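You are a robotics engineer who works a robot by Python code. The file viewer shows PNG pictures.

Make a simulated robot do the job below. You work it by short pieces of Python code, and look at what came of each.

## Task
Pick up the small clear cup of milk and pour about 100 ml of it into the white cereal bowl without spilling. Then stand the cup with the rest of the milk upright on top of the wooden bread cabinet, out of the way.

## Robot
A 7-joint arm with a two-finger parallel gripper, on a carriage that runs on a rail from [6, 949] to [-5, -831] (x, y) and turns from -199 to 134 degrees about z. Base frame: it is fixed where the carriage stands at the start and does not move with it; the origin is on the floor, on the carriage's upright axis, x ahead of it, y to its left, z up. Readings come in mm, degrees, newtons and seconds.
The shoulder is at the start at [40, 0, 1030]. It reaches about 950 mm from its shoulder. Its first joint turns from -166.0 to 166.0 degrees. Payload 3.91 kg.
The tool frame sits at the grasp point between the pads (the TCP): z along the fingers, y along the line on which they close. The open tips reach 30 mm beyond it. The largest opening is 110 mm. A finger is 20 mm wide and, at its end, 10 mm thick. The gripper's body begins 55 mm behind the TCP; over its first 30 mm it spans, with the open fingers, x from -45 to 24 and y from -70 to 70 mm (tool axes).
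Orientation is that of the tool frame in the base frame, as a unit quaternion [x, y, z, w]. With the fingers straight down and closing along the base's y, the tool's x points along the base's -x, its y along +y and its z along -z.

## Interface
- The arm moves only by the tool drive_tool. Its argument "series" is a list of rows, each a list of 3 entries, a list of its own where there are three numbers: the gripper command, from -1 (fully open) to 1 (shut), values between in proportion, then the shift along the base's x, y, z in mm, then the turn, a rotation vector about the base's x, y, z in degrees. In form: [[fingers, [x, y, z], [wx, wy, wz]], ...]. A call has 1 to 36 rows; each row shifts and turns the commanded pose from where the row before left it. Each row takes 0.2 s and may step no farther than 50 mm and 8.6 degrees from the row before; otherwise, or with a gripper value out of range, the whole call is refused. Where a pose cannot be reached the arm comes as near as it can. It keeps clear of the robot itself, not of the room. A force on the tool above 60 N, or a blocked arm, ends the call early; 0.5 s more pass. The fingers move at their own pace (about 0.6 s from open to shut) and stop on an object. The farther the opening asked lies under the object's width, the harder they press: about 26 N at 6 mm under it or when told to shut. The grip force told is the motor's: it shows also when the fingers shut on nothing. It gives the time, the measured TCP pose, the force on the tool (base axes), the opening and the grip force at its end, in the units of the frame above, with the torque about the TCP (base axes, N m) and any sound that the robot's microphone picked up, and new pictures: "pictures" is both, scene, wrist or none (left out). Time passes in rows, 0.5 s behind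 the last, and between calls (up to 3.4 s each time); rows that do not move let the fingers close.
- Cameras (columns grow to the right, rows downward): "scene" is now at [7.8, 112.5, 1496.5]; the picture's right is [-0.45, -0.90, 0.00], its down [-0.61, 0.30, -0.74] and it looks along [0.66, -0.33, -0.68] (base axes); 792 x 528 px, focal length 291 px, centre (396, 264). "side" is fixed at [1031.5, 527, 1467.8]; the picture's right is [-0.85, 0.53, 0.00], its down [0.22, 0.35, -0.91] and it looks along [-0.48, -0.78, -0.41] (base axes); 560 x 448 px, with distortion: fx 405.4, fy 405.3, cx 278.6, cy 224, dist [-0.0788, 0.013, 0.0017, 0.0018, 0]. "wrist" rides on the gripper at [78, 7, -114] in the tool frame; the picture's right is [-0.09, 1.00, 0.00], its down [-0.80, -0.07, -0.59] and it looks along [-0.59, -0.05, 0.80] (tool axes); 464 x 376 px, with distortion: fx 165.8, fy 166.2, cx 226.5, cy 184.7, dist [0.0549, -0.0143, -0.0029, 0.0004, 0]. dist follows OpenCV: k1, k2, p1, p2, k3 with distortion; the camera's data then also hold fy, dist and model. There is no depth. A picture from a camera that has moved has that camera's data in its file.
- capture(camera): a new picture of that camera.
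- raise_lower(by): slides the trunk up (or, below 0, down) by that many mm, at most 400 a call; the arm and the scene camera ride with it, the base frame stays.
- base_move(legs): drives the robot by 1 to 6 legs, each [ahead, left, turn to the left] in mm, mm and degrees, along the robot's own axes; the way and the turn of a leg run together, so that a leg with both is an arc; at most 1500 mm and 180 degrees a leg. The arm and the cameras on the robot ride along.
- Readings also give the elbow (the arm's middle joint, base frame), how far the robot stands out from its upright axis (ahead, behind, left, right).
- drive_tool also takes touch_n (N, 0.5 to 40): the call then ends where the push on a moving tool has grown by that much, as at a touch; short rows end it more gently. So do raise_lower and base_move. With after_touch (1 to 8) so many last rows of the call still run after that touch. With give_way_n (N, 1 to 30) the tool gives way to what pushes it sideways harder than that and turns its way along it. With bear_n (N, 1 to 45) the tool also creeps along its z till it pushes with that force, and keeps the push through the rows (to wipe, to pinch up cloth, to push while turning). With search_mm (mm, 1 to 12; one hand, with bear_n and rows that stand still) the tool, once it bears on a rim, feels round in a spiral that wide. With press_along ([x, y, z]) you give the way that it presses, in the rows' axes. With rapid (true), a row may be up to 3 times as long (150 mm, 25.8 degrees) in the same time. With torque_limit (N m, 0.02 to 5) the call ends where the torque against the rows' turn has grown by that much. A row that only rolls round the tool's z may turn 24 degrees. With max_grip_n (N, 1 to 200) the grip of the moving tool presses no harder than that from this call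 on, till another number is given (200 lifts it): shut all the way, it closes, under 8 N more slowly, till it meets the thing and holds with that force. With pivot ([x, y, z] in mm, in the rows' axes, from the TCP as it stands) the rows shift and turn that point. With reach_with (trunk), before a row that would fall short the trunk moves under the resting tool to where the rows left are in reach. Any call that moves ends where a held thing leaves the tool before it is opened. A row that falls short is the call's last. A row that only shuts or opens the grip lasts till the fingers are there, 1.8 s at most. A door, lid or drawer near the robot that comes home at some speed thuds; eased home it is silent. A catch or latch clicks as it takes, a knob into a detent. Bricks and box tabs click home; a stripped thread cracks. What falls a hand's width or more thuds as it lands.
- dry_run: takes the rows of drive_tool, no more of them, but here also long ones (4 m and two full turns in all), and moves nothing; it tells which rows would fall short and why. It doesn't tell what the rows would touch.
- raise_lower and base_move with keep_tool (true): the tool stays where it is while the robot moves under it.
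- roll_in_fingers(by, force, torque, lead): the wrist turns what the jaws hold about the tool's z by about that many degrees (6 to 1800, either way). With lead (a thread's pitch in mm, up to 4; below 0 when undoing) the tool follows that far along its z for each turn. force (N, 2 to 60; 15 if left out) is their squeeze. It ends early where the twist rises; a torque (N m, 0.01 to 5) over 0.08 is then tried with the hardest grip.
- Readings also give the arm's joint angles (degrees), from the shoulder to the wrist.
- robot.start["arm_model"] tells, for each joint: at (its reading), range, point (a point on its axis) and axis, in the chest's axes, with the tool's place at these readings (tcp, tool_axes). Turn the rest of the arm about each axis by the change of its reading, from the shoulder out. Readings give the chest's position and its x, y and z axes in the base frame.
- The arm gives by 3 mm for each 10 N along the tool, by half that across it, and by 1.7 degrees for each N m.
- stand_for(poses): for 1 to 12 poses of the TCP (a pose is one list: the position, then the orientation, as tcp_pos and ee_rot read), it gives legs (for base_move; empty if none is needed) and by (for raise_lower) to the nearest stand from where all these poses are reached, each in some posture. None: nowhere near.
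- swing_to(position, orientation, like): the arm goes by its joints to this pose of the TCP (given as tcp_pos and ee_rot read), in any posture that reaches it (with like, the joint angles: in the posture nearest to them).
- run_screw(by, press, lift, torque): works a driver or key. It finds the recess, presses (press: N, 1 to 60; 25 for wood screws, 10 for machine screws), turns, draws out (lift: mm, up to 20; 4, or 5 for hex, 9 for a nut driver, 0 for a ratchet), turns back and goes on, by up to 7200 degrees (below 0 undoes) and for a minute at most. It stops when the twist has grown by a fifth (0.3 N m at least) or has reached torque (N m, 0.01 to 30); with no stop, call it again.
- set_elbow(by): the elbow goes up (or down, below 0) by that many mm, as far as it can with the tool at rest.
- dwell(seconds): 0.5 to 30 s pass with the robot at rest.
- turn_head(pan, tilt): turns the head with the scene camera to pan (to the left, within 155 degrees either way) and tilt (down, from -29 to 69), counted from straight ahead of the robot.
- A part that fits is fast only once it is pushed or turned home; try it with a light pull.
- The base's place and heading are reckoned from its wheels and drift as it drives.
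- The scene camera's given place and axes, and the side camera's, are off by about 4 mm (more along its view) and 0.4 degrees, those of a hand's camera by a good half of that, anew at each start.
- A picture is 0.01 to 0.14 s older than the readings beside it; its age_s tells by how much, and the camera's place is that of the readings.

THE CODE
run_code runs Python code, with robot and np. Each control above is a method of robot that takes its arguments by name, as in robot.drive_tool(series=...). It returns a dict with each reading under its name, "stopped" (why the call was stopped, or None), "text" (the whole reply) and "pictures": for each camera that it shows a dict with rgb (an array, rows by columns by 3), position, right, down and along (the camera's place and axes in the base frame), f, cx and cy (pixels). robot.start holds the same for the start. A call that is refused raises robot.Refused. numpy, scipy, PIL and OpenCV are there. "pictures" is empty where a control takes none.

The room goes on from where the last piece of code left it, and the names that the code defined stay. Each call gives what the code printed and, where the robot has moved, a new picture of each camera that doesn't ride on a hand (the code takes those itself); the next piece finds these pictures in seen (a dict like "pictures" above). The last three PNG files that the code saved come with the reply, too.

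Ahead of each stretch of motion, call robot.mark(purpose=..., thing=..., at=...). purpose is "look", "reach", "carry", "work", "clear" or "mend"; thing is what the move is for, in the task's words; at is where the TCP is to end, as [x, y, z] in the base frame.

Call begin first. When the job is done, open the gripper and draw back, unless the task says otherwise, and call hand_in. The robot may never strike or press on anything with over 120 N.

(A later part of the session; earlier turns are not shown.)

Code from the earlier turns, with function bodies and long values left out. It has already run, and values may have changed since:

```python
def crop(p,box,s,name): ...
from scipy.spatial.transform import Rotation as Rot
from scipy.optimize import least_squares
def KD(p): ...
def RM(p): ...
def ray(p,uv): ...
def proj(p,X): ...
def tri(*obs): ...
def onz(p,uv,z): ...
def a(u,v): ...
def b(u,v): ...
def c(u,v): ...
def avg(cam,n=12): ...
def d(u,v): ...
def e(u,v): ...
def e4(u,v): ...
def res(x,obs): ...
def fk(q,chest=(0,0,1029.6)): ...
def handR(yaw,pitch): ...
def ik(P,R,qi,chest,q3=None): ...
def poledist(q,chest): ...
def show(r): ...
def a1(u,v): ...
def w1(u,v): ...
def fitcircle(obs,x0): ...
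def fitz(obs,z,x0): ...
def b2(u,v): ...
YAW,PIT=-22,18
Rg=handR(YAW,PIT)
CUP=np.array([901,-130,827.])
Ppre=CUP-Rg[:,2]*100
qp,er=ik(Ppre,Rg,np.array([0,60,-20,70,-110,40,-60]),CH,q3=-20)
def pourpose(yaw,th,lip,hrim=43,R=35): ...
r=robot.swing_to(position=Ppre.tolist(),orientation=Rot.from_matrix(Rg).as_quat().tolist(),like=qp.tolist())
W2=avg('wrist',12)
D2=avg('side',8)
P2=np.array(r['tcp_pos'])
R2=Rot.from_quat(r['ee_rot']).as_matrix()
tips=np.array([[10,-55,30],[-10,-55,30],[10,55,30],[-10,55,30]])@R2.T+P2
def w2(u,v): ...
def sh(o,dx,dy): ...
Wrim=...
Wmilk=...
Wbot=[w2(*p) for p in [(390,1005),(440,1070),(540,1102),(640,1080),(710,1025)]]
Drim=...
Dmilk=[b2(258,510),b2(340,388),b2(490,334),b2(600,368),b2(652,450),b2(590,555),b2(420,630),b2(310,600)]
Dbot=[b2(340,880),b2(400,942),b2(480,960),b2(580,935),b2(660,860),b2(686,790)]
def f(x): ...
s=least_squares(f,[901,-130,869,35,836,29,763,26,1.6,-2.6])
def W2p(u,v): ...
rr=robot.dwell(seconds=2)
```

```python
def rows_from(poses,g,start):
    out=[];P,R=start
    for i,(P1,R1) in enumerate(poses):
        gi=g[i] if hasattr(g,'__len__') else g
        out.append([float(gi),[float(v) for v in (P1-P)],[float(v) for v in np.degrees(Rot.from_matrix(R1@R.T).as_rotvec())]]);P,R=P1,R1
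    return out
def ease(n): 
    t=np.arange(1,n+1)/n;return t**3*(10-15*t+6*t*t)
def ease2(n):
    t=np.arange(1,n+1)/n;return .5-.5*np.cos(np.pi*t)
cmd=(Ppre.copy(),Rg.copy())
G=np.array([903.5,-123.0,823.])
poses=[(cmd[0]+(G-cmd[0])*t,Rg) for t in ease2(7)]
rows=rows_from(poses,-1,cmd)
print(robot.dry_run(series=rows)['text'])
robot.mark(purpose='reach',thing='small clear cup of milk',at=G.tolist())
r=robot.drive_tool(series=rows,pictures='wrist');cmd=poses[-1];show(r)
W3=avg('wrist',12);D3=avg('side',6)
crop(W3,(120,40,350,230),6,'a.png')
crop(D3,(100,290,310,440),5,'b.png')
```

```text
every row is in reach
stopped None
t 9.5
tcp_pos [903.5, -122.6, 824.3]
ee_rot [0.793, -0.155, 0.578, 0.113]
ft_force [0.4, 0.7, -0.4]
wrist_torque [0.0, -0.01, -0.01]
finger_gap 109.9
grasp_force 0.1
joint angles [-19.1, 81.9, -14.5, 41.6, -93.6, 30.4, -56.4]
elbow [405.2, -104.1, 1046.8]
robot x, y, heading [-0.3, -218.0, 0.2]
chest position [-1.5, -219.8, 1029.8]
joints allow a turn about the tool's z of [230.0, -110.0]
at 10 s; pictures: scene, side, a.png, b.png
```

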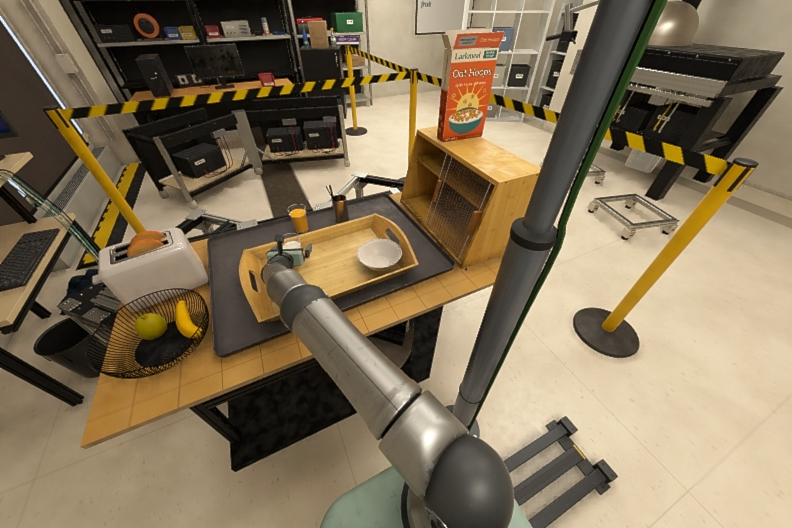

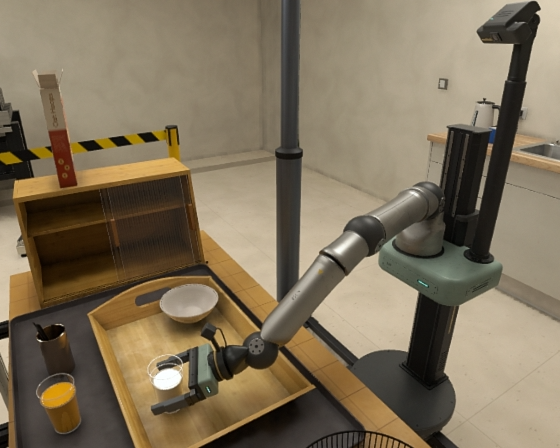

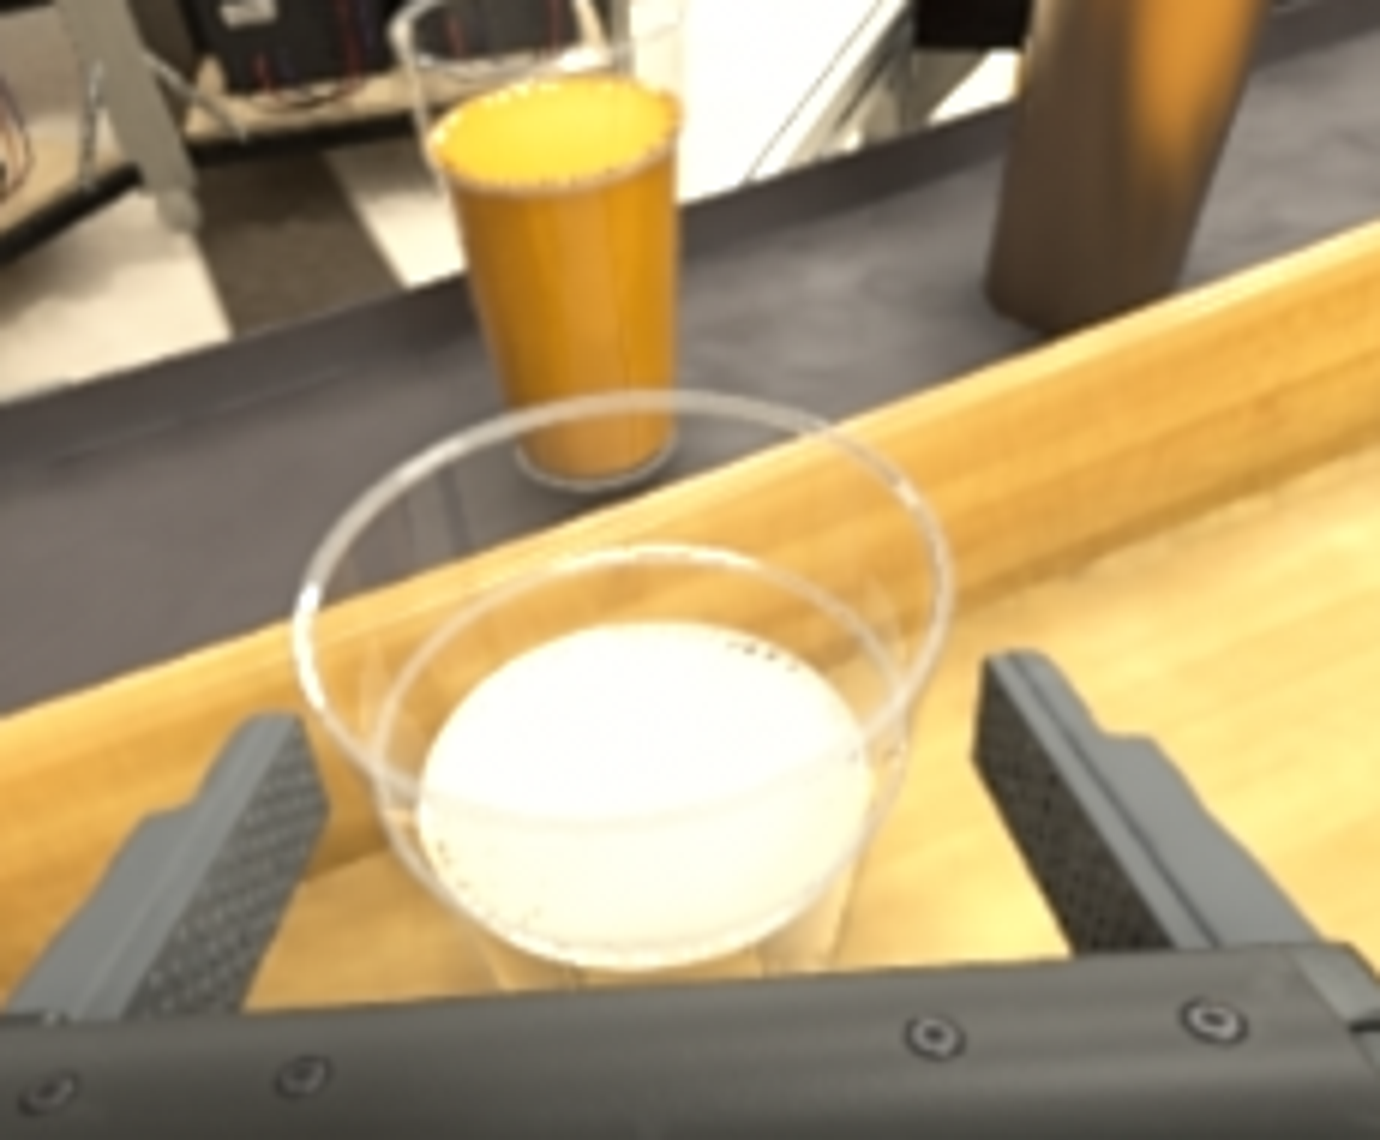

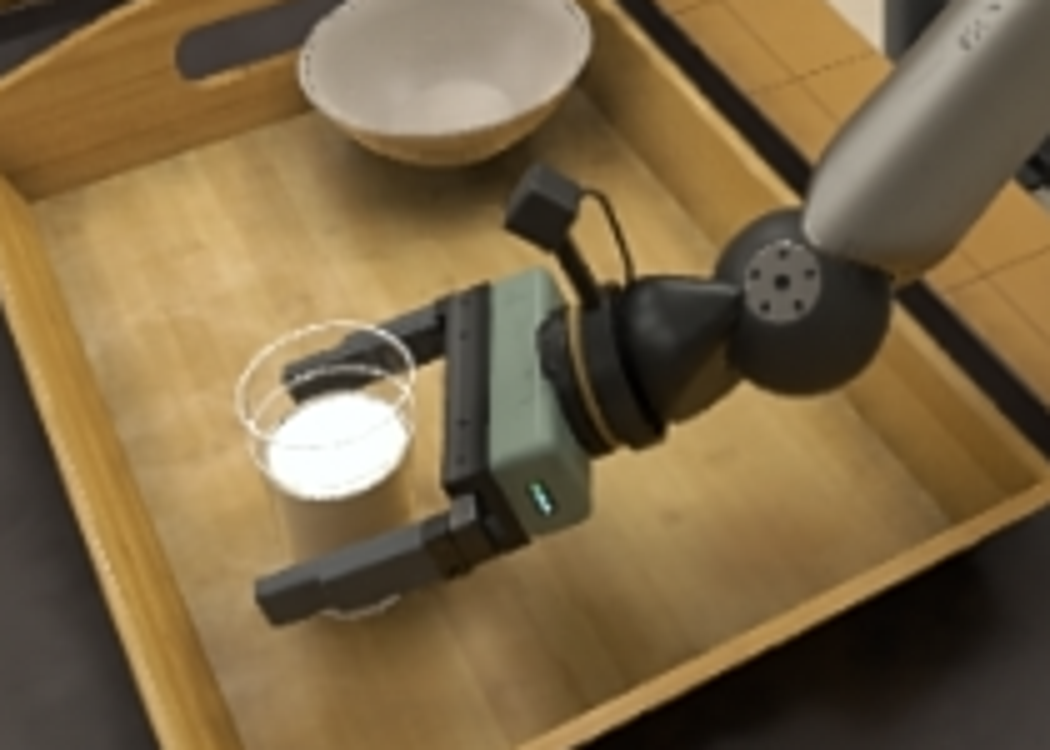

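```python
def wv(W,u,v): return (W,(120+(u+.5)/6-.5,40+(v+.5)/6-.5))
W3rim=[wv(W3,*p) for p in [(303,630),(312,592),(370,505),(450,447),(560,410),(660,400),(780,415),(850,448),(905,492),(944,580),(915,690),(865,740),(740,800),(600,825),(480,814),(400,788),(315,695)]]
W3milk=[wv(W3,*p) for p in [(418,805),(450,720),(530,652),(660,621),(770,646),(840,700),(872,775),(850,860),(450,893),(630,968)]]
W3ring=[wv(W3,*p) for p in [(382,750),(430,645),(520,579),(650,552),(760,570),(850,627),(895,690),(890,800),(790,913),(480,920),(405,845)]]
def f(x):
    o=[]
    for (W,D,z,rr) in((Wrim+W3rim*2,Drim,x[2],x[3]),(Wmilk+W3milk*2,Dmilk,x[4],x[5]),(Wbot,Dbot,x[6],x[7]),(W3ring,[],x[10],x[11])):
        o+=[np.linalg.norm(onz(*q,z)[:2]-x[:2])-rr for q in W]
        o+=[.7*(np.linalg.norm(onz(*sh(q,x[8],x[9]),z)[:2]-x[:2])-rr) for q in D]
    return o+[(x[8]-1.6)*.7,(x[9]+2.6)*.7]
s=least_squares(f,[901,-130,869,35,836,29,763,26,1.6,-2.6,845,32]);print(s.x,np.std(s.fun));print(s.fun)
P3=np.array(r['tcp_pos']);R3=Rot.from_quat(r['ee_rot']).as_matrix()
print('cup in tool',R3.T@(np.r_[s.x[:2],P3[2]]-P3))
# finger tips by the wrist camera, in tool axes
for uv,x in (((300,714),10),((329,808),-10),((985,659),10),((973,757),-10)):
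    o,dd=ray(*wv(W3,*uv));o=R3.T@(o-P3);dd=R3.T@dd;print(o,o+dd*(x-o[0])/dd[0])
tips=np.array([[10,-65,30],[-10,-65,30],[10,55,30],[-10,55,30]])@R3.T+P3
print((proj(D3,tips)-[100,290]+.5)*5-.5)
```

```text
[ 905.3 -123.2  863.8   33.8  831.9   29.7  759.9   26.     1.6   -3.5  841.5   32.7] 0.6766952796111925
[ 0.4  0.7 -0.3  1.3  1.6  1.3  0.4 -0.1 -0.6 -0.7  0.  -0.4 -0.7 -0.9 -0.5 -0.6 -0.7 -0.4 -0.8 -0.5 -0.1  0.7  0.6 -0.1 -0.2 -0.   0.4 -0.3 -0.4
 -0.7 -0.9 -0.5 -0.6 -0.7 -0.4 -0.8 -0.5 -0.1  0.7  0.6 -0.1 -0.2 -0.   0.4 -0.3  0.6  1.6  1.9  2.1  0.8  0.6 -0.1  0.5 -0.2 -0.4  0.9 -0.2  1.2
  1.1 -0.2 -0.  -0.1 -1.1  0.2  0.7  0.5  0.3  0.2 -0.   0.2  0.2 -0.2 -0.2  0.3  0.3  0.  -0.1  0.2 -0.   0.2  0.2 -0.2 -0.2  0.3  0.3  0.  -0.1
 -1.1 -2.2 -1.4 -1.6 -0.2 -0.5  0.5 -0.4 -0.  -0.6 -0.5 -0.7 -0.2  0.6  0.5  0.8  0.7 -0.   0.3 -0.8 -0.1  0.9  0.6 -0.2 -0.9 -0.2  0.1  1.1  0.3
 -0.7  0.  -0.6]
cup in tool [ 0.6 -0.2  1.8]
[  75.9    6.1 -114.7] [ 10.  -51.5  20.4]
[  75.9    6.1 -114.7] [-10.  -54.1  25.7]
[  75.9    6.1 -114.7] [10.  49.8 20. ]
[  75.9    6.1 -114.7] [-10.   52.   26.2]
[[240.6 606.9]
 [263.7 639.2]
 [270.9 386.7]
 [290.9 417.7]]
at 10 s; pictures: none, as the robot has not moved
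```

```python
r=robot.drive_tool(series=[[1,[0,0,0],[0,0,0]]]*2,max_grip_n=10,pictures='wrist');show(r)
W4=avg('wrist',8)
crop(W4,(120,40,350,230),6,'a.png')
```

```text
stopped None
t 12.5
tcp_pos [903.5, -122.8, 824.4]
ee_rot [0.793, -0.155, 0.578, 0.112]
ft_force [0.0, -0.6, 0.4]
wrist_torque [0.01, -0.03, 0.04]
finger_gap 65.2
grasp_force 8.5
joint angles [-19.1, 81.9, -14.6, 41.7, -93.7, 30.3, -56.2]
elbow [405.2, -104.1, 1046.8]
robot x, y, heading [-0.3, -218.0, 0.2]
chest position [-1.5, -219.9, 1029.8]
mean force [0.12, -0.05, 0.21]
joints allow a turn about the tool's z of [230.0, -110.0]
at 13 s; pictures: scene, side, a.png
```

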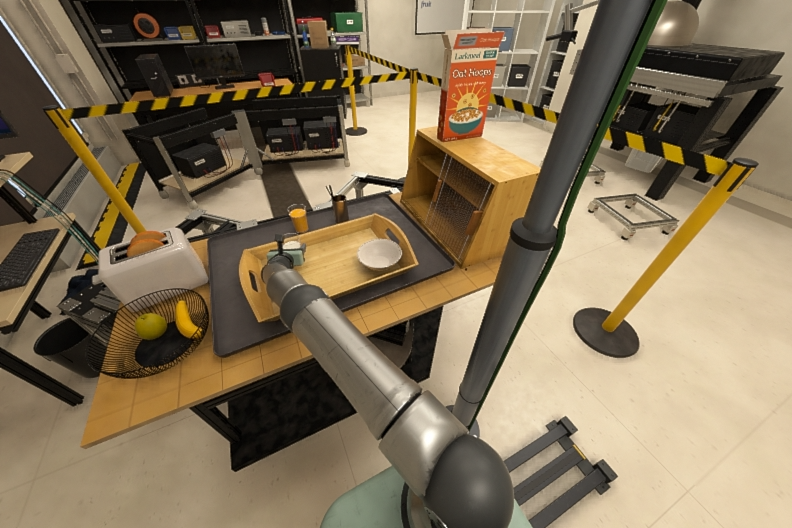

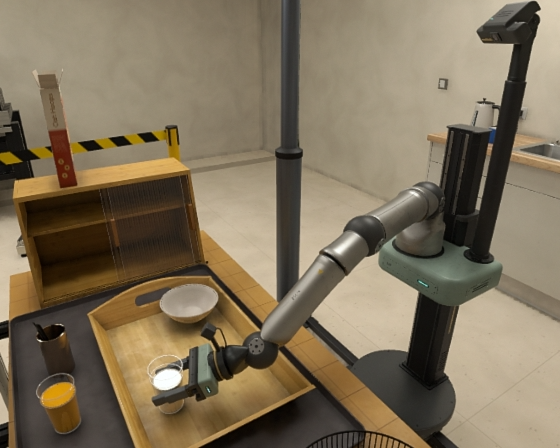

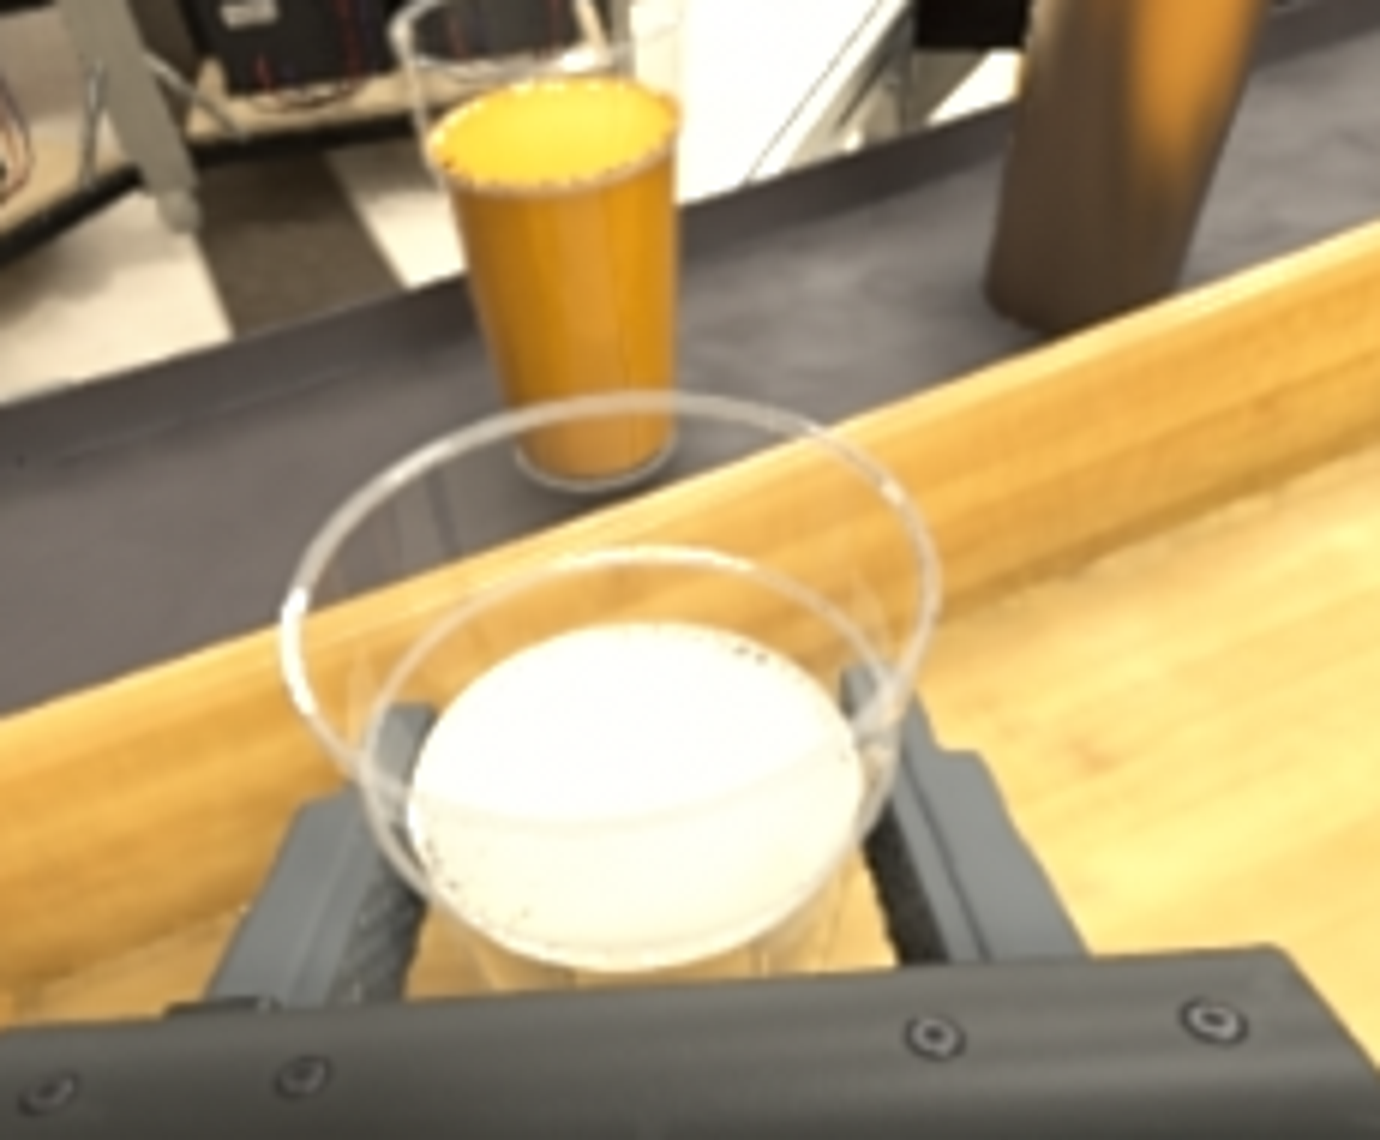

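```python
PY=-68
y=np.radians(PY);HD=np.array([np.cos(y),np.sin(y),0]);RT=np.array([np.sin(y),-np.cos(y),0])
BOWL=np.array([755,-400,813.])
T=BOWL-RT*88-HD*8;T[2]=895
def bez(pts,t):
    pts=[np.array(p,float) for p in pts]
    while len(pts)>1: pts=[p+(q-p)*t for p,q in zip(pts[:-1],pts[1:])]
    return pts[0]
def sm(t): t=np.clip(t,0,1);return t*t*(3-2*t)
ctrl=[cmd[0],cmd[0]+[0,0,50],cmd[0]+[0,0,78],T+[15,70,0],T]
poses=[(bez(ctrl,t),handR(YAW+(PY-YAW)*sm((t-.15)/.85),PIT)) for t in ease2(20)]
rows=rows_from(poses,1,cmd)
print(max(np.linalg.norm(x[1]) for x in rows),max(np.linalg.norm(x[2]) for x in rows),robot.dry_run(series=rows)['text'])
robot.mark(purpose='carry',thing='cup of milk to the white cereal bowl',at=T.tolist())
r=robot.drive_tool(series=rows);cmd=poses[-1];show(r)
rr=robot.dwell(seconds=4);print(rr['mean force'],rr['ee_rot'],rr['tcp_pos'],Rot.from_matrix(cmd[1]).as_quat().round(4).tolist())
W5=avg('wrist',8)
crop(W5,(120,40,350,230),6,'a.png');crop(W5,(0,0,464,376),3,'b.png')
```

```text
29.302251466219353 6.28619421223216 every row is in reach
stopped None
t 16.9
tcp_pos [835.2, -358.5, 893.9]
ee_rot [0.673, -0.451, 0.486, 0.329]
ft_force [-0.3, -0.4, -0.8]
wrist_torque [0.01, 0.0, -0.02]
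finger_gap 65.2
grasp_force 8.2
joint angles [-6.6, 78.4, -11.1, 35.9, -69.1, 62.8, -72.3]
elbow [416.3, -184.5, 1069.3]
robot x, y, heading [-0.3, -218.0, 0.2]
chest position [-1.3, -219.9, 1029.8]
joints allow a turn about the tool's z of [250.0, -100.0]
[0.03, 0.08, -2.05] [0.672, -0.451, 0.486, 0.329] [835.2, -358.4, 894.0] [0.6707, -0.4524, 0.4873, 0.3287]
at 21 s; pictures: scene, side, a.png, b.png
```

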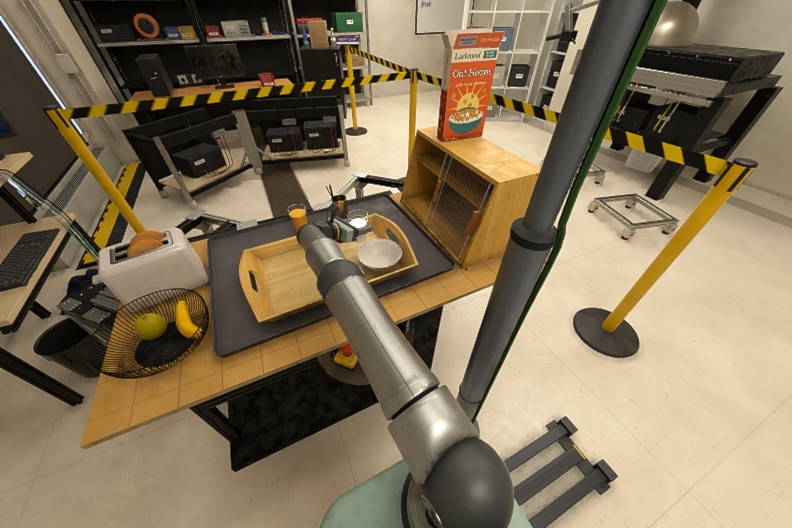

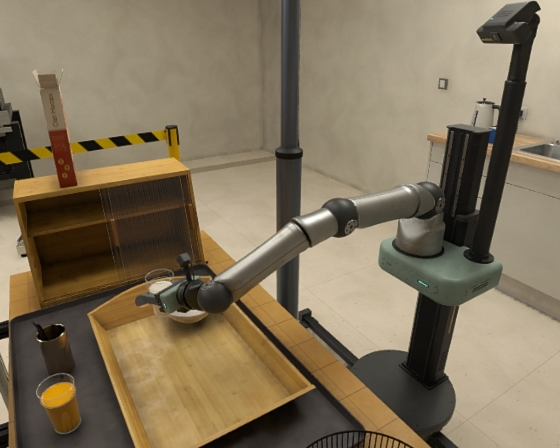

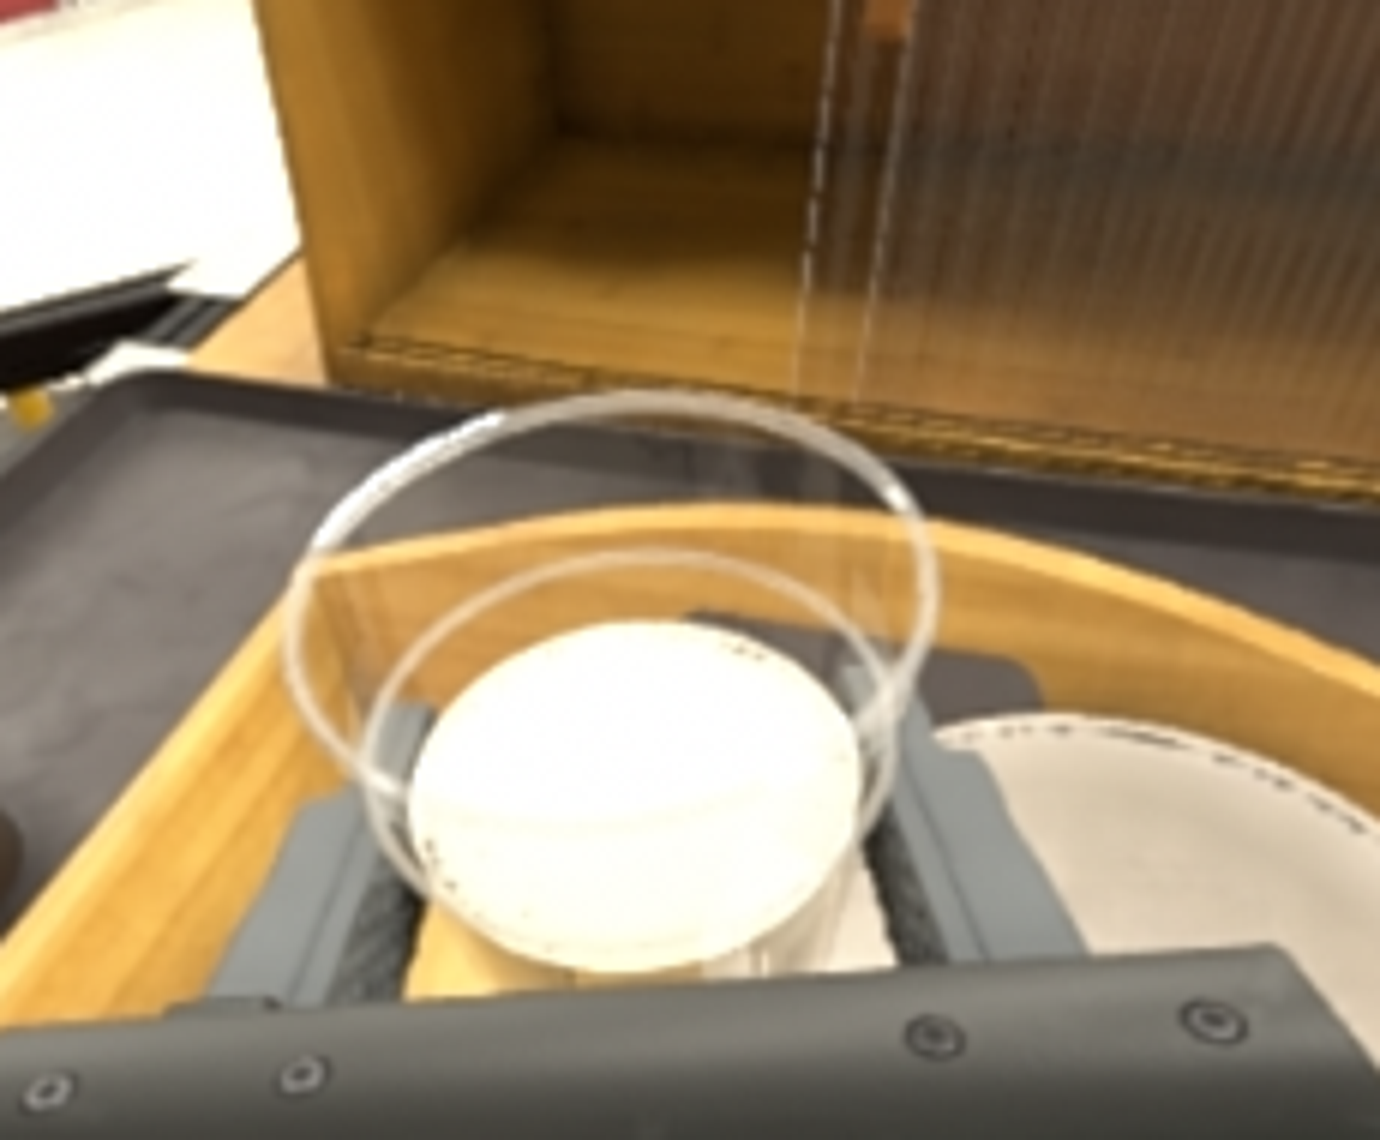

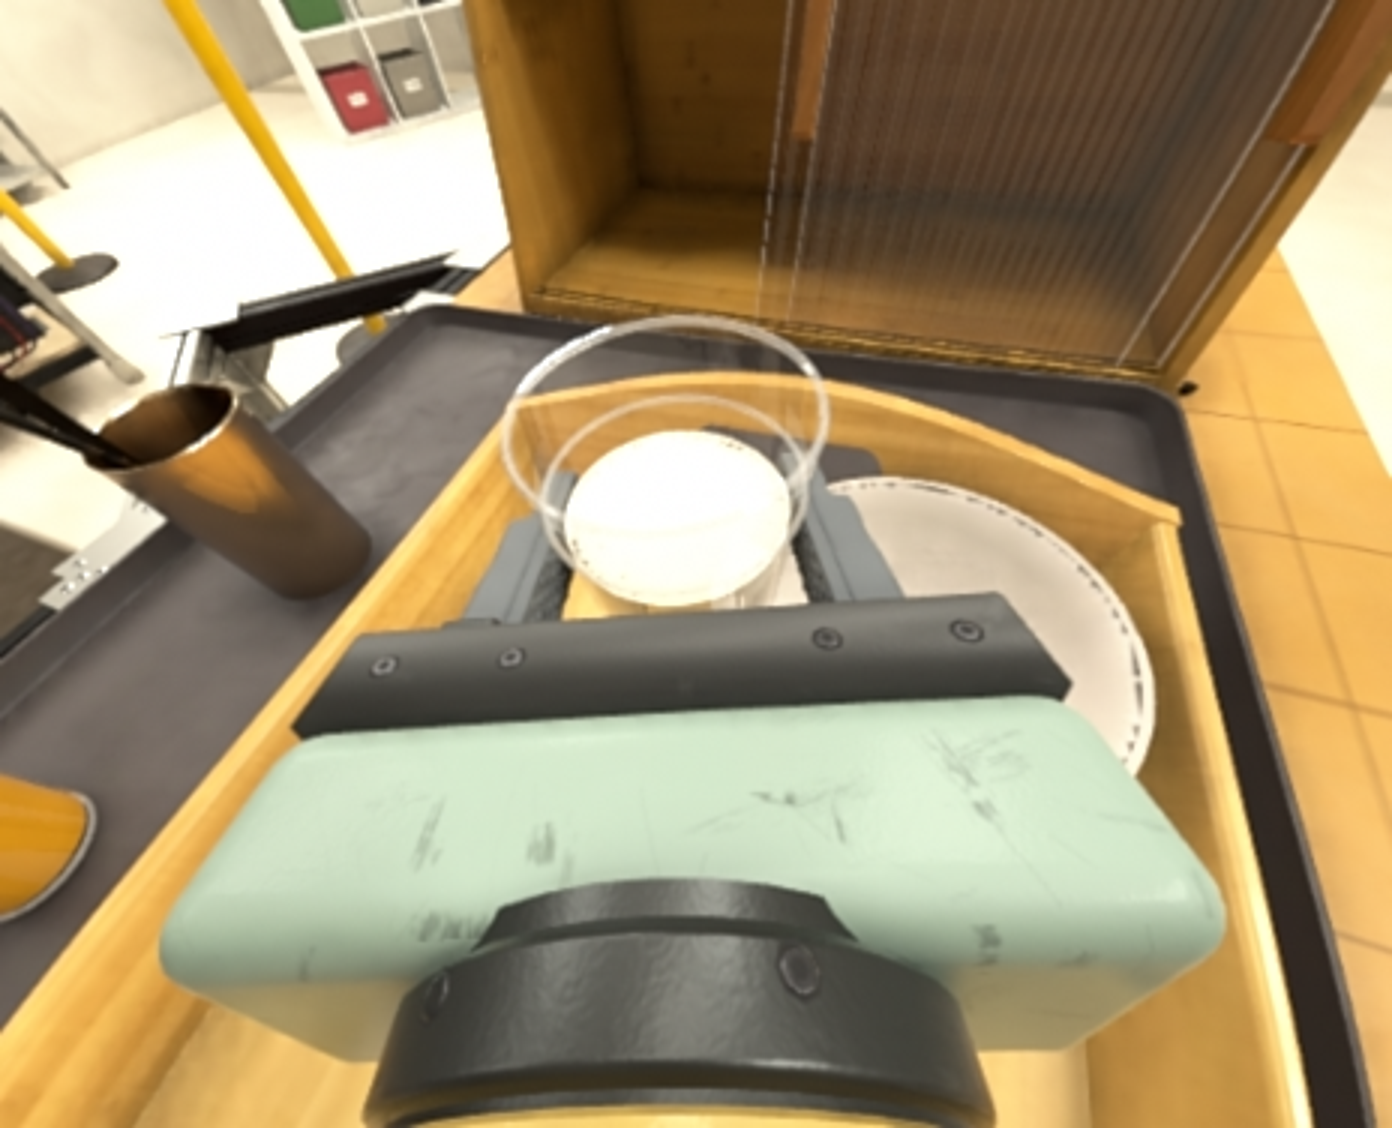

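```python
def full(W,u,v): return (W,((u+.5)/3-.5,(v+.5)/3-.5))
ob5=[full(W5,*p) for p in [(830,484),(880,477),(960,488),(1040,525),(1110,585),(1148,655),(1155,715),(1137,772)]]
ob2w=[full(W2,*p) for p in [(1388,297),(1320,299),(1260,318),(1229,350),(1228,390),(1260,435),(1320,478),(1388,513)]]
print(fitcircle(ob5+ob2w,[755,-400,812,81]),fitz(ob5,810,[755,-400,81]),fitz(ob2w,810,[755,-400,81]))
print('tray corner',tri(full(W5,1182,518),sh(b(843,113),1.6,-3.3)),tri(full(W5,512,400),W2p(1085,175)))
# cup model
def vrem(th,head=0,H=104.,rb=25.,rt=33.6):
    z=np.linspace(0,H,800);rr=rb+(rt-rb)*z/H;t=np.radians(th)
    x0=rt-((H-z)*np.cos(t)+head)/np.sin(t)
    u=np.clip(x0/rr,-1,1);A=rr**2*(np.arccos(u)-u*np.sqrt(1-u*u));return A.mean()*H/1000
def vlev(h,H=104.,rb=25.,rt=33.6):
    r1=rb+(rt-rb)*h/H;return np.pi*h/3*(rb*rb+rb*r1+r1*r1)/1000
V0=vlev(71.5);print(V0)
for th in range(42,80,3): print(th,round(V0-vrem(th),1),round(V0-vrem(th,2),1))
def box(x,y,z,n=7): return np.array(np.meshgrid(np.linspace(*x,n),np.linspace(*y,n),np.linspace(*z,n))).reshape(3,-1).T
parts=dict(tip=box((-11,11),(32,43),(5,32)),fing=box((-12,12),(32,51),(-55,8)),body=box((-24,24),(-70,70),(-85,-55)),motor=box((-45,0),(-25,25),(-100,-55)),green=box((-35,35),(-72,72),(-112,-72)),cam=box((60,112),(-15,30),(-140,-95)),wrist=box((-50,50),(-50,50),(-250,-150)))
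ang=np.linspace(0,2*np.pi,40)
cupw=np.array([[ (26.5+9*t)*np.cos(a_),(26.5+9*t)*np.sin(a_),-63+106*t] for t in np.linspace(0,1,15) for a_ in ang])
parts['cup']=cupw@handR(PY,PIT)
def clear(P,R,B):
    o={}
    for k,v in parts.items():
        X=v@R.T+P;rad=np.linalg.norm(X[:,:2]-B[:2],axis=1)
        o[k]=(round(np.hypot(np.maximum(rad-83,0),np.maximum(X[:,2]-B[2],0)).min()),round(X[:,2].min()))
    return o
for th,z in ((0,125),(15,105),(30,80),(43,62),(55,52),(65,47),(72,45)):
    P,R=pourpose(PY,th,BOWL-RT*30+[0,0,z]);print(th,P,clear(P,R,BOWL))
```

```text
(array([ 757.5, -401.3,  811.9,   82. ]), np.float64(0.7817471768234151)) (array([ 755. , -404.7,   80.7]), np.float64(0.24388476512527485)) (array([ 758.3, -405.3,   82.8]), np.float64(0.6743197058849859))
tray corner (array([ 649.6, -498.7,  800.1]), [1.6, 1.6]) (array([1022.9, -504. ,  794.5]), [2.8, 2.8])
176.20957959053982
42 -9.9 -18.1
45 -0.5 -9.0
48 9.8 0.9
51 20.9 11.7
54 33.2 23.5
57 46.9 36.8
60 62.4 51.7
63 79.7 68.5
66 97.2 86.2
69 114.0 103.6
72 129.8 120.0
75 144.3 135.3
78 156.9 149.1
0 [ 815.3 -375.7  895. ] {'tip': (62, 875), 'fing': (68, 881), 'body': (76, 889), 'motor': (56, 869), 'green': (71, 884), 'cam': (168, 981), 'wrist': (111, 894), 'cup': (19, 832)}
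15 [ 824.5 -371.9  885.5] {'tip': (42, 855), 'fing': (46, 859), 'body': (49, 862), 'motor': (41, 854), 'green': (43, 856), 'cam': (148, 961), 'wrist': (97, 871), 'cup': (5, 818)}
30 [ 830.9 -369.4  873.3] {'tip': (21, 834), 'fing': (23, 836), 'body': (20, 833), 'motor': (30, 838), 'green': (15, 828), 'cam': (120, 933), 'wrist': (87, 847), 'cup': (3, 805)}
43 [ 833.7 -368.2  867.4] {'tip': (10, 823), 'fing': (9, 822), 'body': (2, 815), 'motor': (30, 832), 'green': (5, 810), 'cam': (97, 910), 'wrist': (80, 832), 'cup': (10, 803)}
55 [ 834.1 -368.   869. ] {'tip': (9, 822), 'fing': (6, 819), 'body': (0, 808), 'motor': (34, 834), 'green': (3, 804), 'cam': (81, 894), 'wrist': (74, 827), 'cup': (18, 811)}
65 [ 832.7 -368.6  873.5] {'tip': (14, 826), 'fing': (8, 821), 'body': (0, 808), 'motor': (39, 840), 'green': (1, 804), 'cam': (70, 883), 'wrist': (69, 828), 'cup': (25, 823)}
72 [ 830.8 -369.4  878. ] {'tip': (19, 831), 'fing': (12, 825), 'body': (0, 810), 'motor': (43, 846), 'green': (3, 806), 'cam': (63, 876), 'wrist': (65, 830), 'cup': (31, 833)}
at 21 s; pictures: none, as the robot has not moved
```

```python
BOWL=np.array([757,-401,814.])
for ro,ho in ((25,0),(25,15),(25,22),(30,20)):
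    out=[]
    for th in (0,10,20,30,38,45,52,60,68,72):
        for z in range(30,140):
            P,R=pourpose(PY,th,BOWL-RT*ro-HD*ho+[0,0,z])
            if min(v[0] for v in clear(P,R,BOWL).values())>=12: break
        out.append((th,z))
    print(ro,ho,out)
lip0=cmd[0]+RT*35+[0,0,43];print((lip0-BOWL)@RT,(lip0-BOWL)@HD,lip0[2]-BOWL[2])
```

```text
25 0 [(0, 118), (10, 115), (20, 109), (30, 99), (38, 81), (45, 75), (52, 71), (60, 67), (68, 63), (72, 60)]
25 15 [(0, 118), (10, 115), (20, 109), (30, 99), (38, 79), (45, 71), (52, 69), (60, 65), (68, 59), (72, 56)]
25 22 [(0, 118), (10, 115), (20, 109), (30, 98), (38, 77), (45, 70), (52, 65), (60, 60), (68, 56), (72, 54)]
30 20 [(0, 118), (10, 115), (20, 109), (30, 95), (38, 73), (45, 70), (52, 65), (60, 60), (68, 55), (72, 53)]
-51.520238884282456 -9.676397041398534 124.0
at 21 s; pictures: none, as the robot has not moved
```

```python
from scipy.interpolate import PchipInterpolator as PI
TH=[0,10,20,30,38,45,52,60,68,75]
fz=PI(TH,[124,118,110,98,81,70,66,62,57,53])
fr=PI(TH,[51.52,46,39,32,29,27,27,27,27,27])
fh=PI(TH,[9.68,11,13,14,15,15,15,15,15,15])
def pp(th): return pourpose(PY,th,BOWL-RT*float(fr(th))-HD*float(fh(th))+[0,0,float(fz(th))])
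print([min(v[0] for v in clear(*pp(th),BOWL).values()) for th in range(0,73,4)])
ths=PI([0,1,3,8,12,16,24,32,35,36],[0,1,7,27,39,46,56,64,66.2,66.5])(np.arange(1,37))
poses=[pp(t) for t in ths];rows=rows_from(poses,1,cmd)
dr=robot.dry_run(series=rows)['text'];print(dr)
assert dr.startswith('every')
robot.mark(purpose='work',thing='pour about 100 ml of milk into the white cereal bowl',at=poses[-1][0].tolist())
r=robot.drive_tool(series=rows,pictures='both');cmd=poses[-1];show(r)
Wp=r['pictures']['wrist']
rr=robot.dwell(seconds=2);print(rr['t'],rr['mean force'],rr['ee_rot'],rr['tcp_pos'])
def tilt(r): return np.degrees(np.arccos((Rot.from_quat(r['ee_rot']).as_matrix()@handR(PY,PIT).T)[2,2]))
print(tilt(r),tilt(rr))
W6=avg('wrist',8);S6=avg('scene',8);D6=avg('side',8)
crop(Wp,(0,0,464,376),3,'a.png');crop(W6,(0,0,464,376),3,'b.png');crop(S6,(325,205,425,285),10,'c.png')
```

```text
[18, 17, 16, 15, 14, 13, 13, 14, 15, 16, 16, 12, 9, 9, 10, 11, 11, 11, 11]
every row is in reach
stopped None
t 28.2
tcp_pos [825.3, -358.0, 887.0]
ee_rot [0.383, -0.646, 0.654, -0.093]
ft_force [0.5, 0.4, -2.6]
wrist_torque [-0.03, 0.03, 0.03]
finger_gap 65.2
grasp_force 7.8
joint angles [-15.4, 72.4, -26.9, 63.3, -91.5, 44.8, 27.1]
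elbow [403.9, -135.9, 1114.4]
robot x, y, heading [-0.3, -218.0, 0.2]
chest position [-1.5, -219.9, 1030.1]
joints allow a turn about the tool's z of [140.0, -200.0]
30.4 [0.18, 0.04, -1.39] [0.383, -0.645, 0.654, -0.092] [825.4, -358.0, 886.6]
66.33024801637401 66.22658615003105
at 32 s; pictures: scene, side, a.png, b.png, c.png
```

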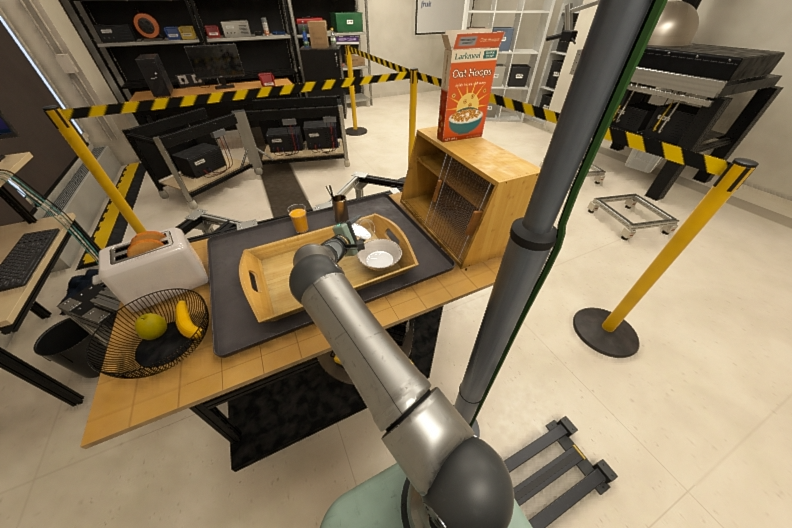

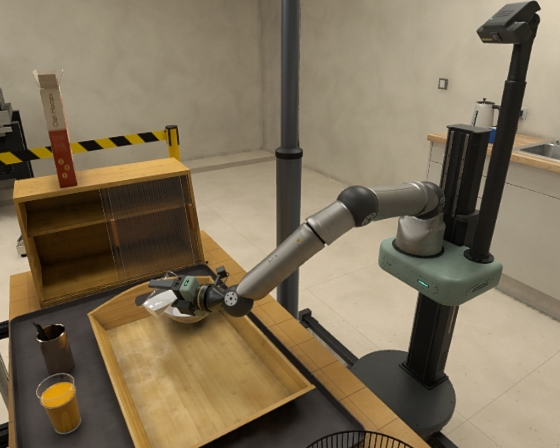

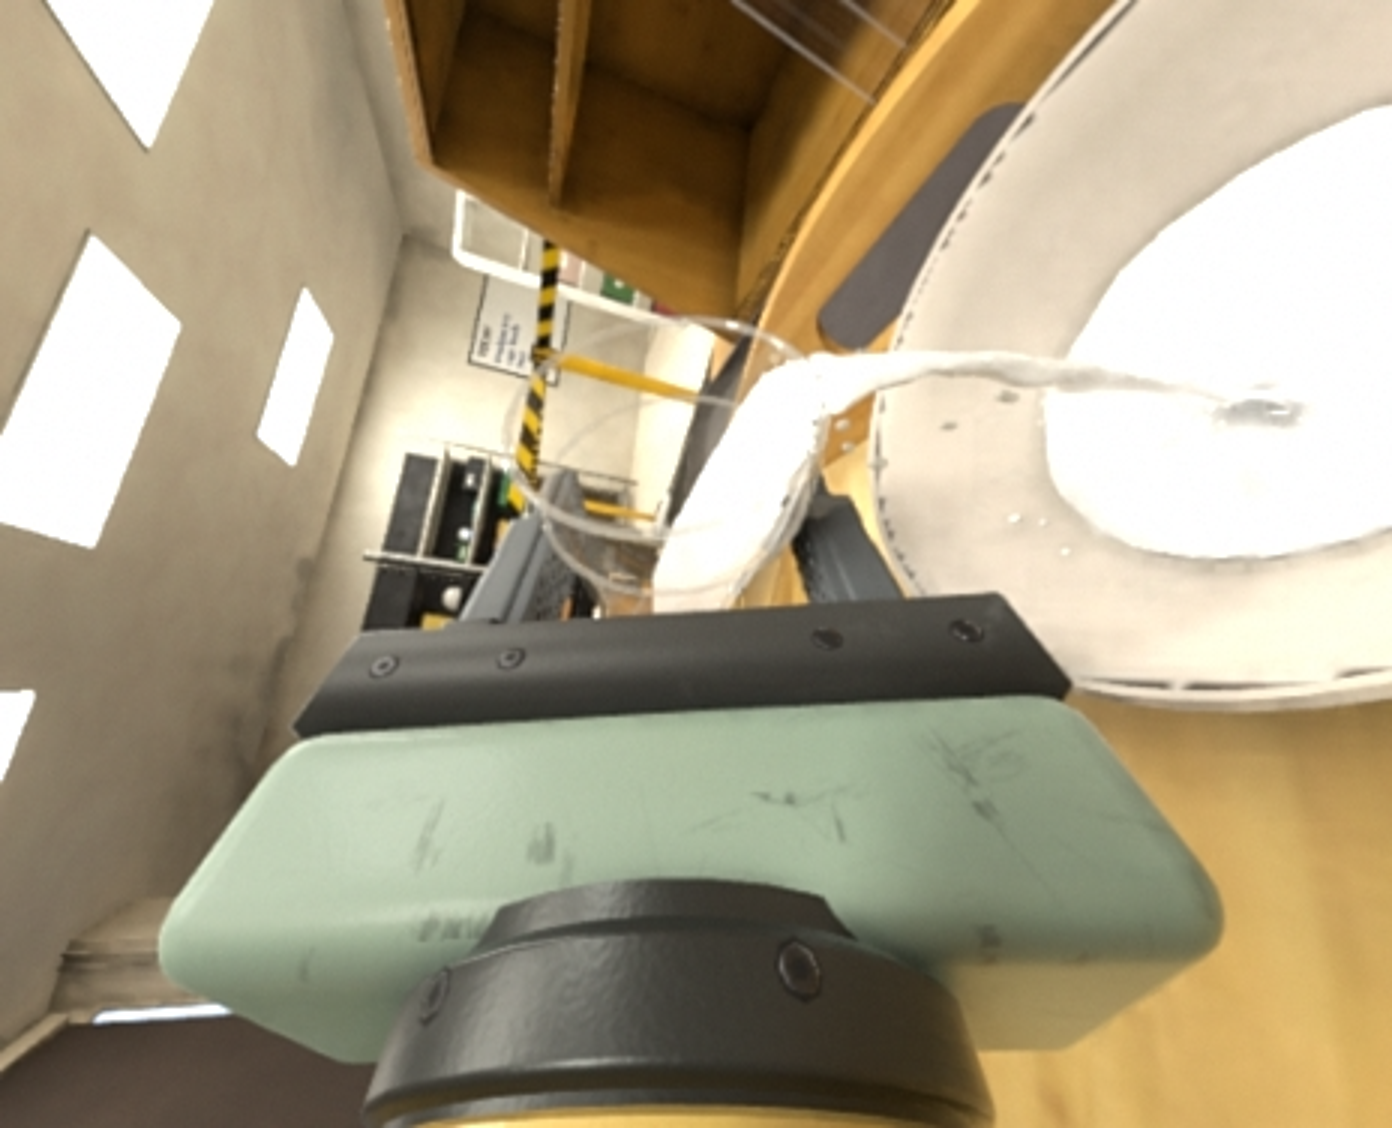

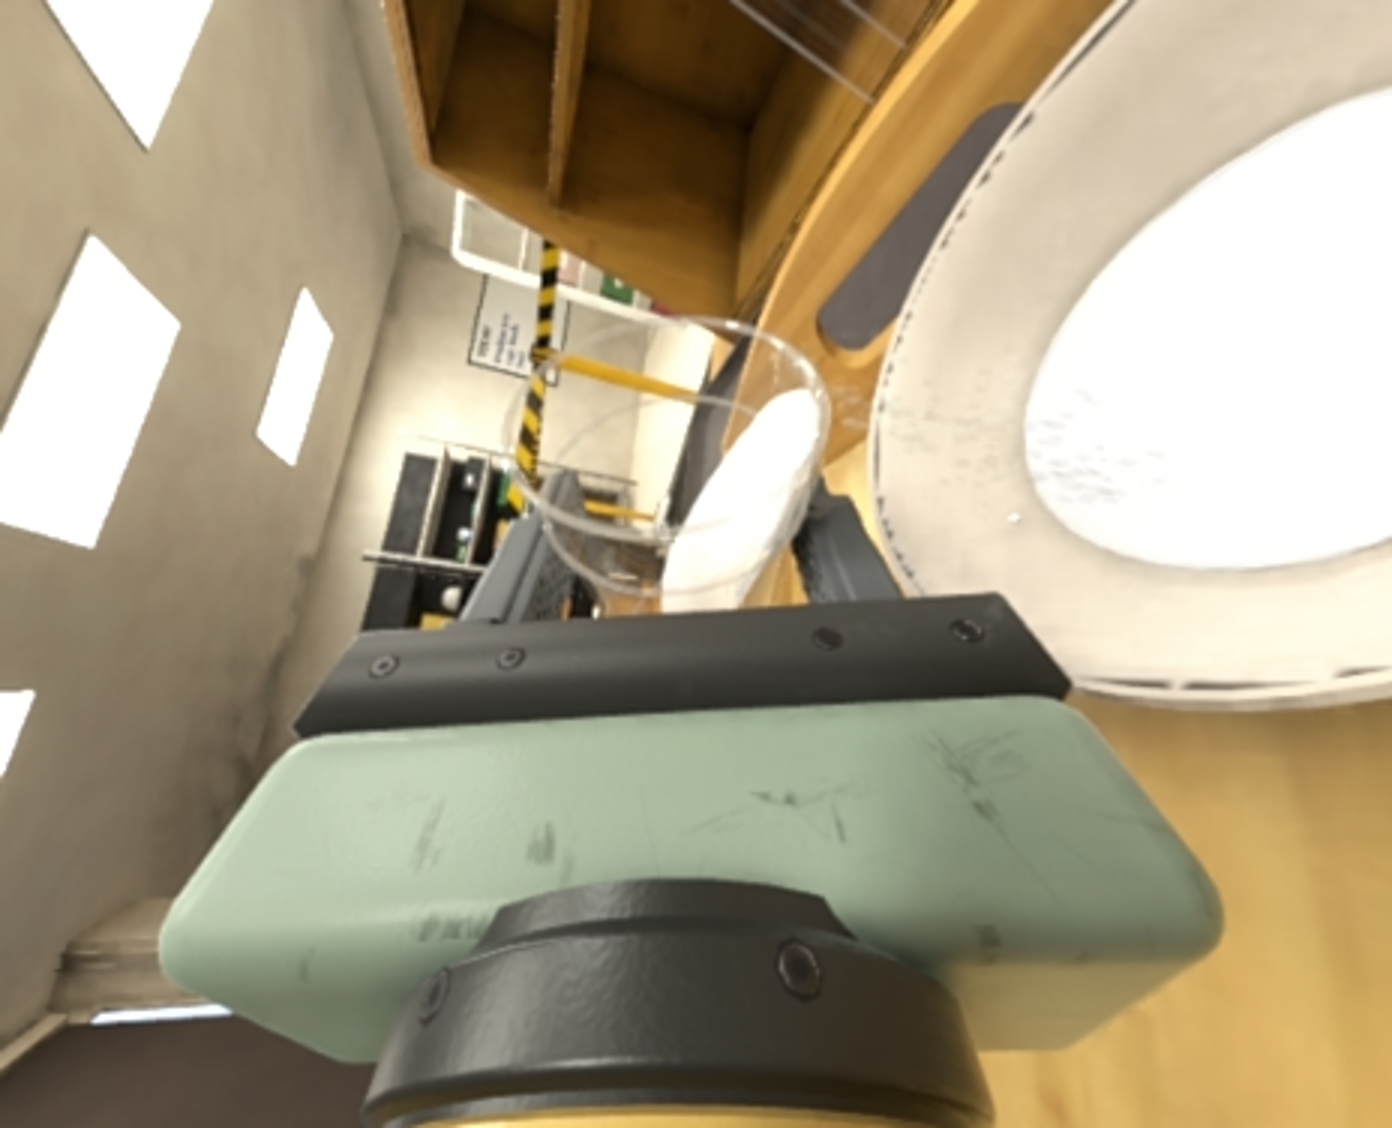

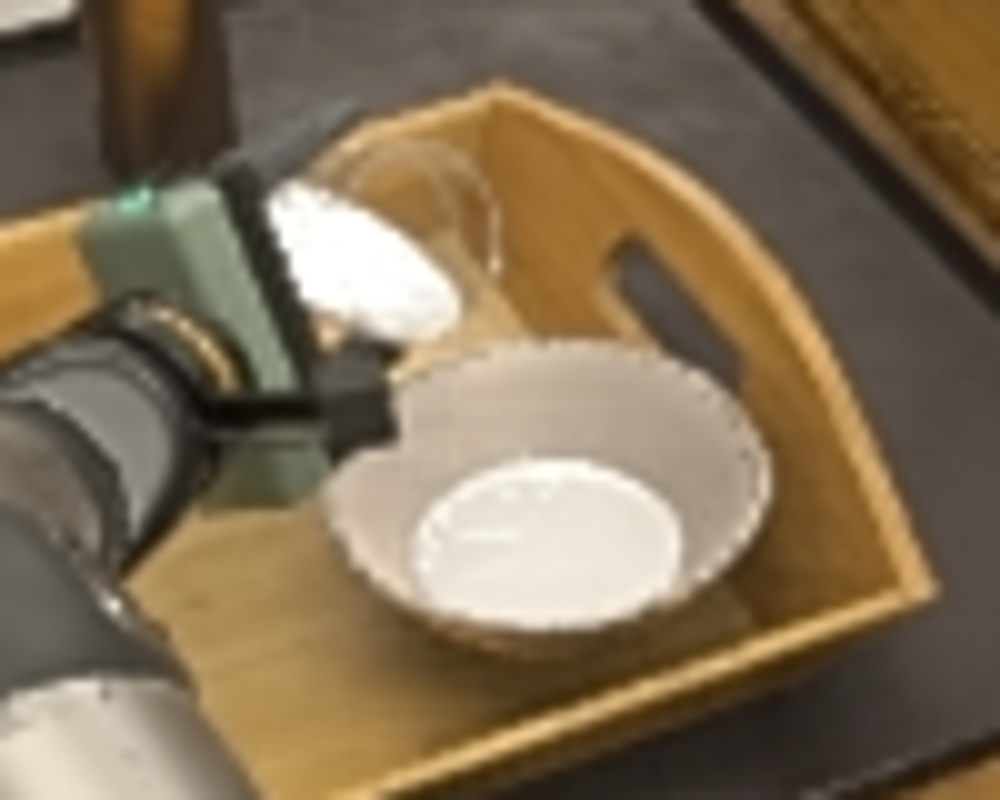

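```python
rr=robot.dwell(seconds=5);print(rr['t'],rr['mean force'],tilt(rr))
W7=avg('wrist',6);D7=avg('side',8);S7=avg('scene',8)
crop(W7,(0,0,464,376),3,'a.png');crop(D7,(125,260,235,345),10,'b.png');crop(W7,(200,90,320,215),9,'c.png')
rim7=[full(W6,*p) for p in [(1118,0),(1030,100),(950,215),(895,340),(872,430),(880,520),(910,590),(1100,692),(1200,700),(1380,690)]]
mk7=[full(W6,*p) for p in [(1388,91),(1300,123),(1200,183),(1110,279),(1050,372),(1026,440),(1045,495),(1120,549),(1230,569),(1320,563),(1388,548)]]
for z in (808,812,816): print(z,fitz(rim7,z,[757,-401,80]))
for z in (776,780,784,788,792): print(z,fitz(mk7,z,[757,-401,50]))
```

```text
37.1 [-0.03, -0.08, -1.48] 66.22658615003105
808 (array([ 761.7, -407.7,   84. ]), np.float64(0.7051842008680279))
812 (array([ 759.5, -404.6,   81.1]), np.float64(0.6808044532148579))
816 (array([ 757.4, -401.5,   78.2]), np.float64(0.6564247055616788))
776 (array([ 758.7, -403.1,   50.1]), np.float64(1.187295606089549))
780 (array([ 757.1, -400.8,   48.8]), np.float64(1.1551413581250412))
784 (array([ 755.5, -398.4,   47.4]), np.float64(1.1229871101605993))
788 (array([ 753.9, -396.1,   46.1]), np.float64(1.0908328621960142))
792 (array([ 752.2, -393.8,   44.7]), np.float64(1.0586786142314926))
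at 37 s; pictures: scene, side, a.png, b.png, c.png
```

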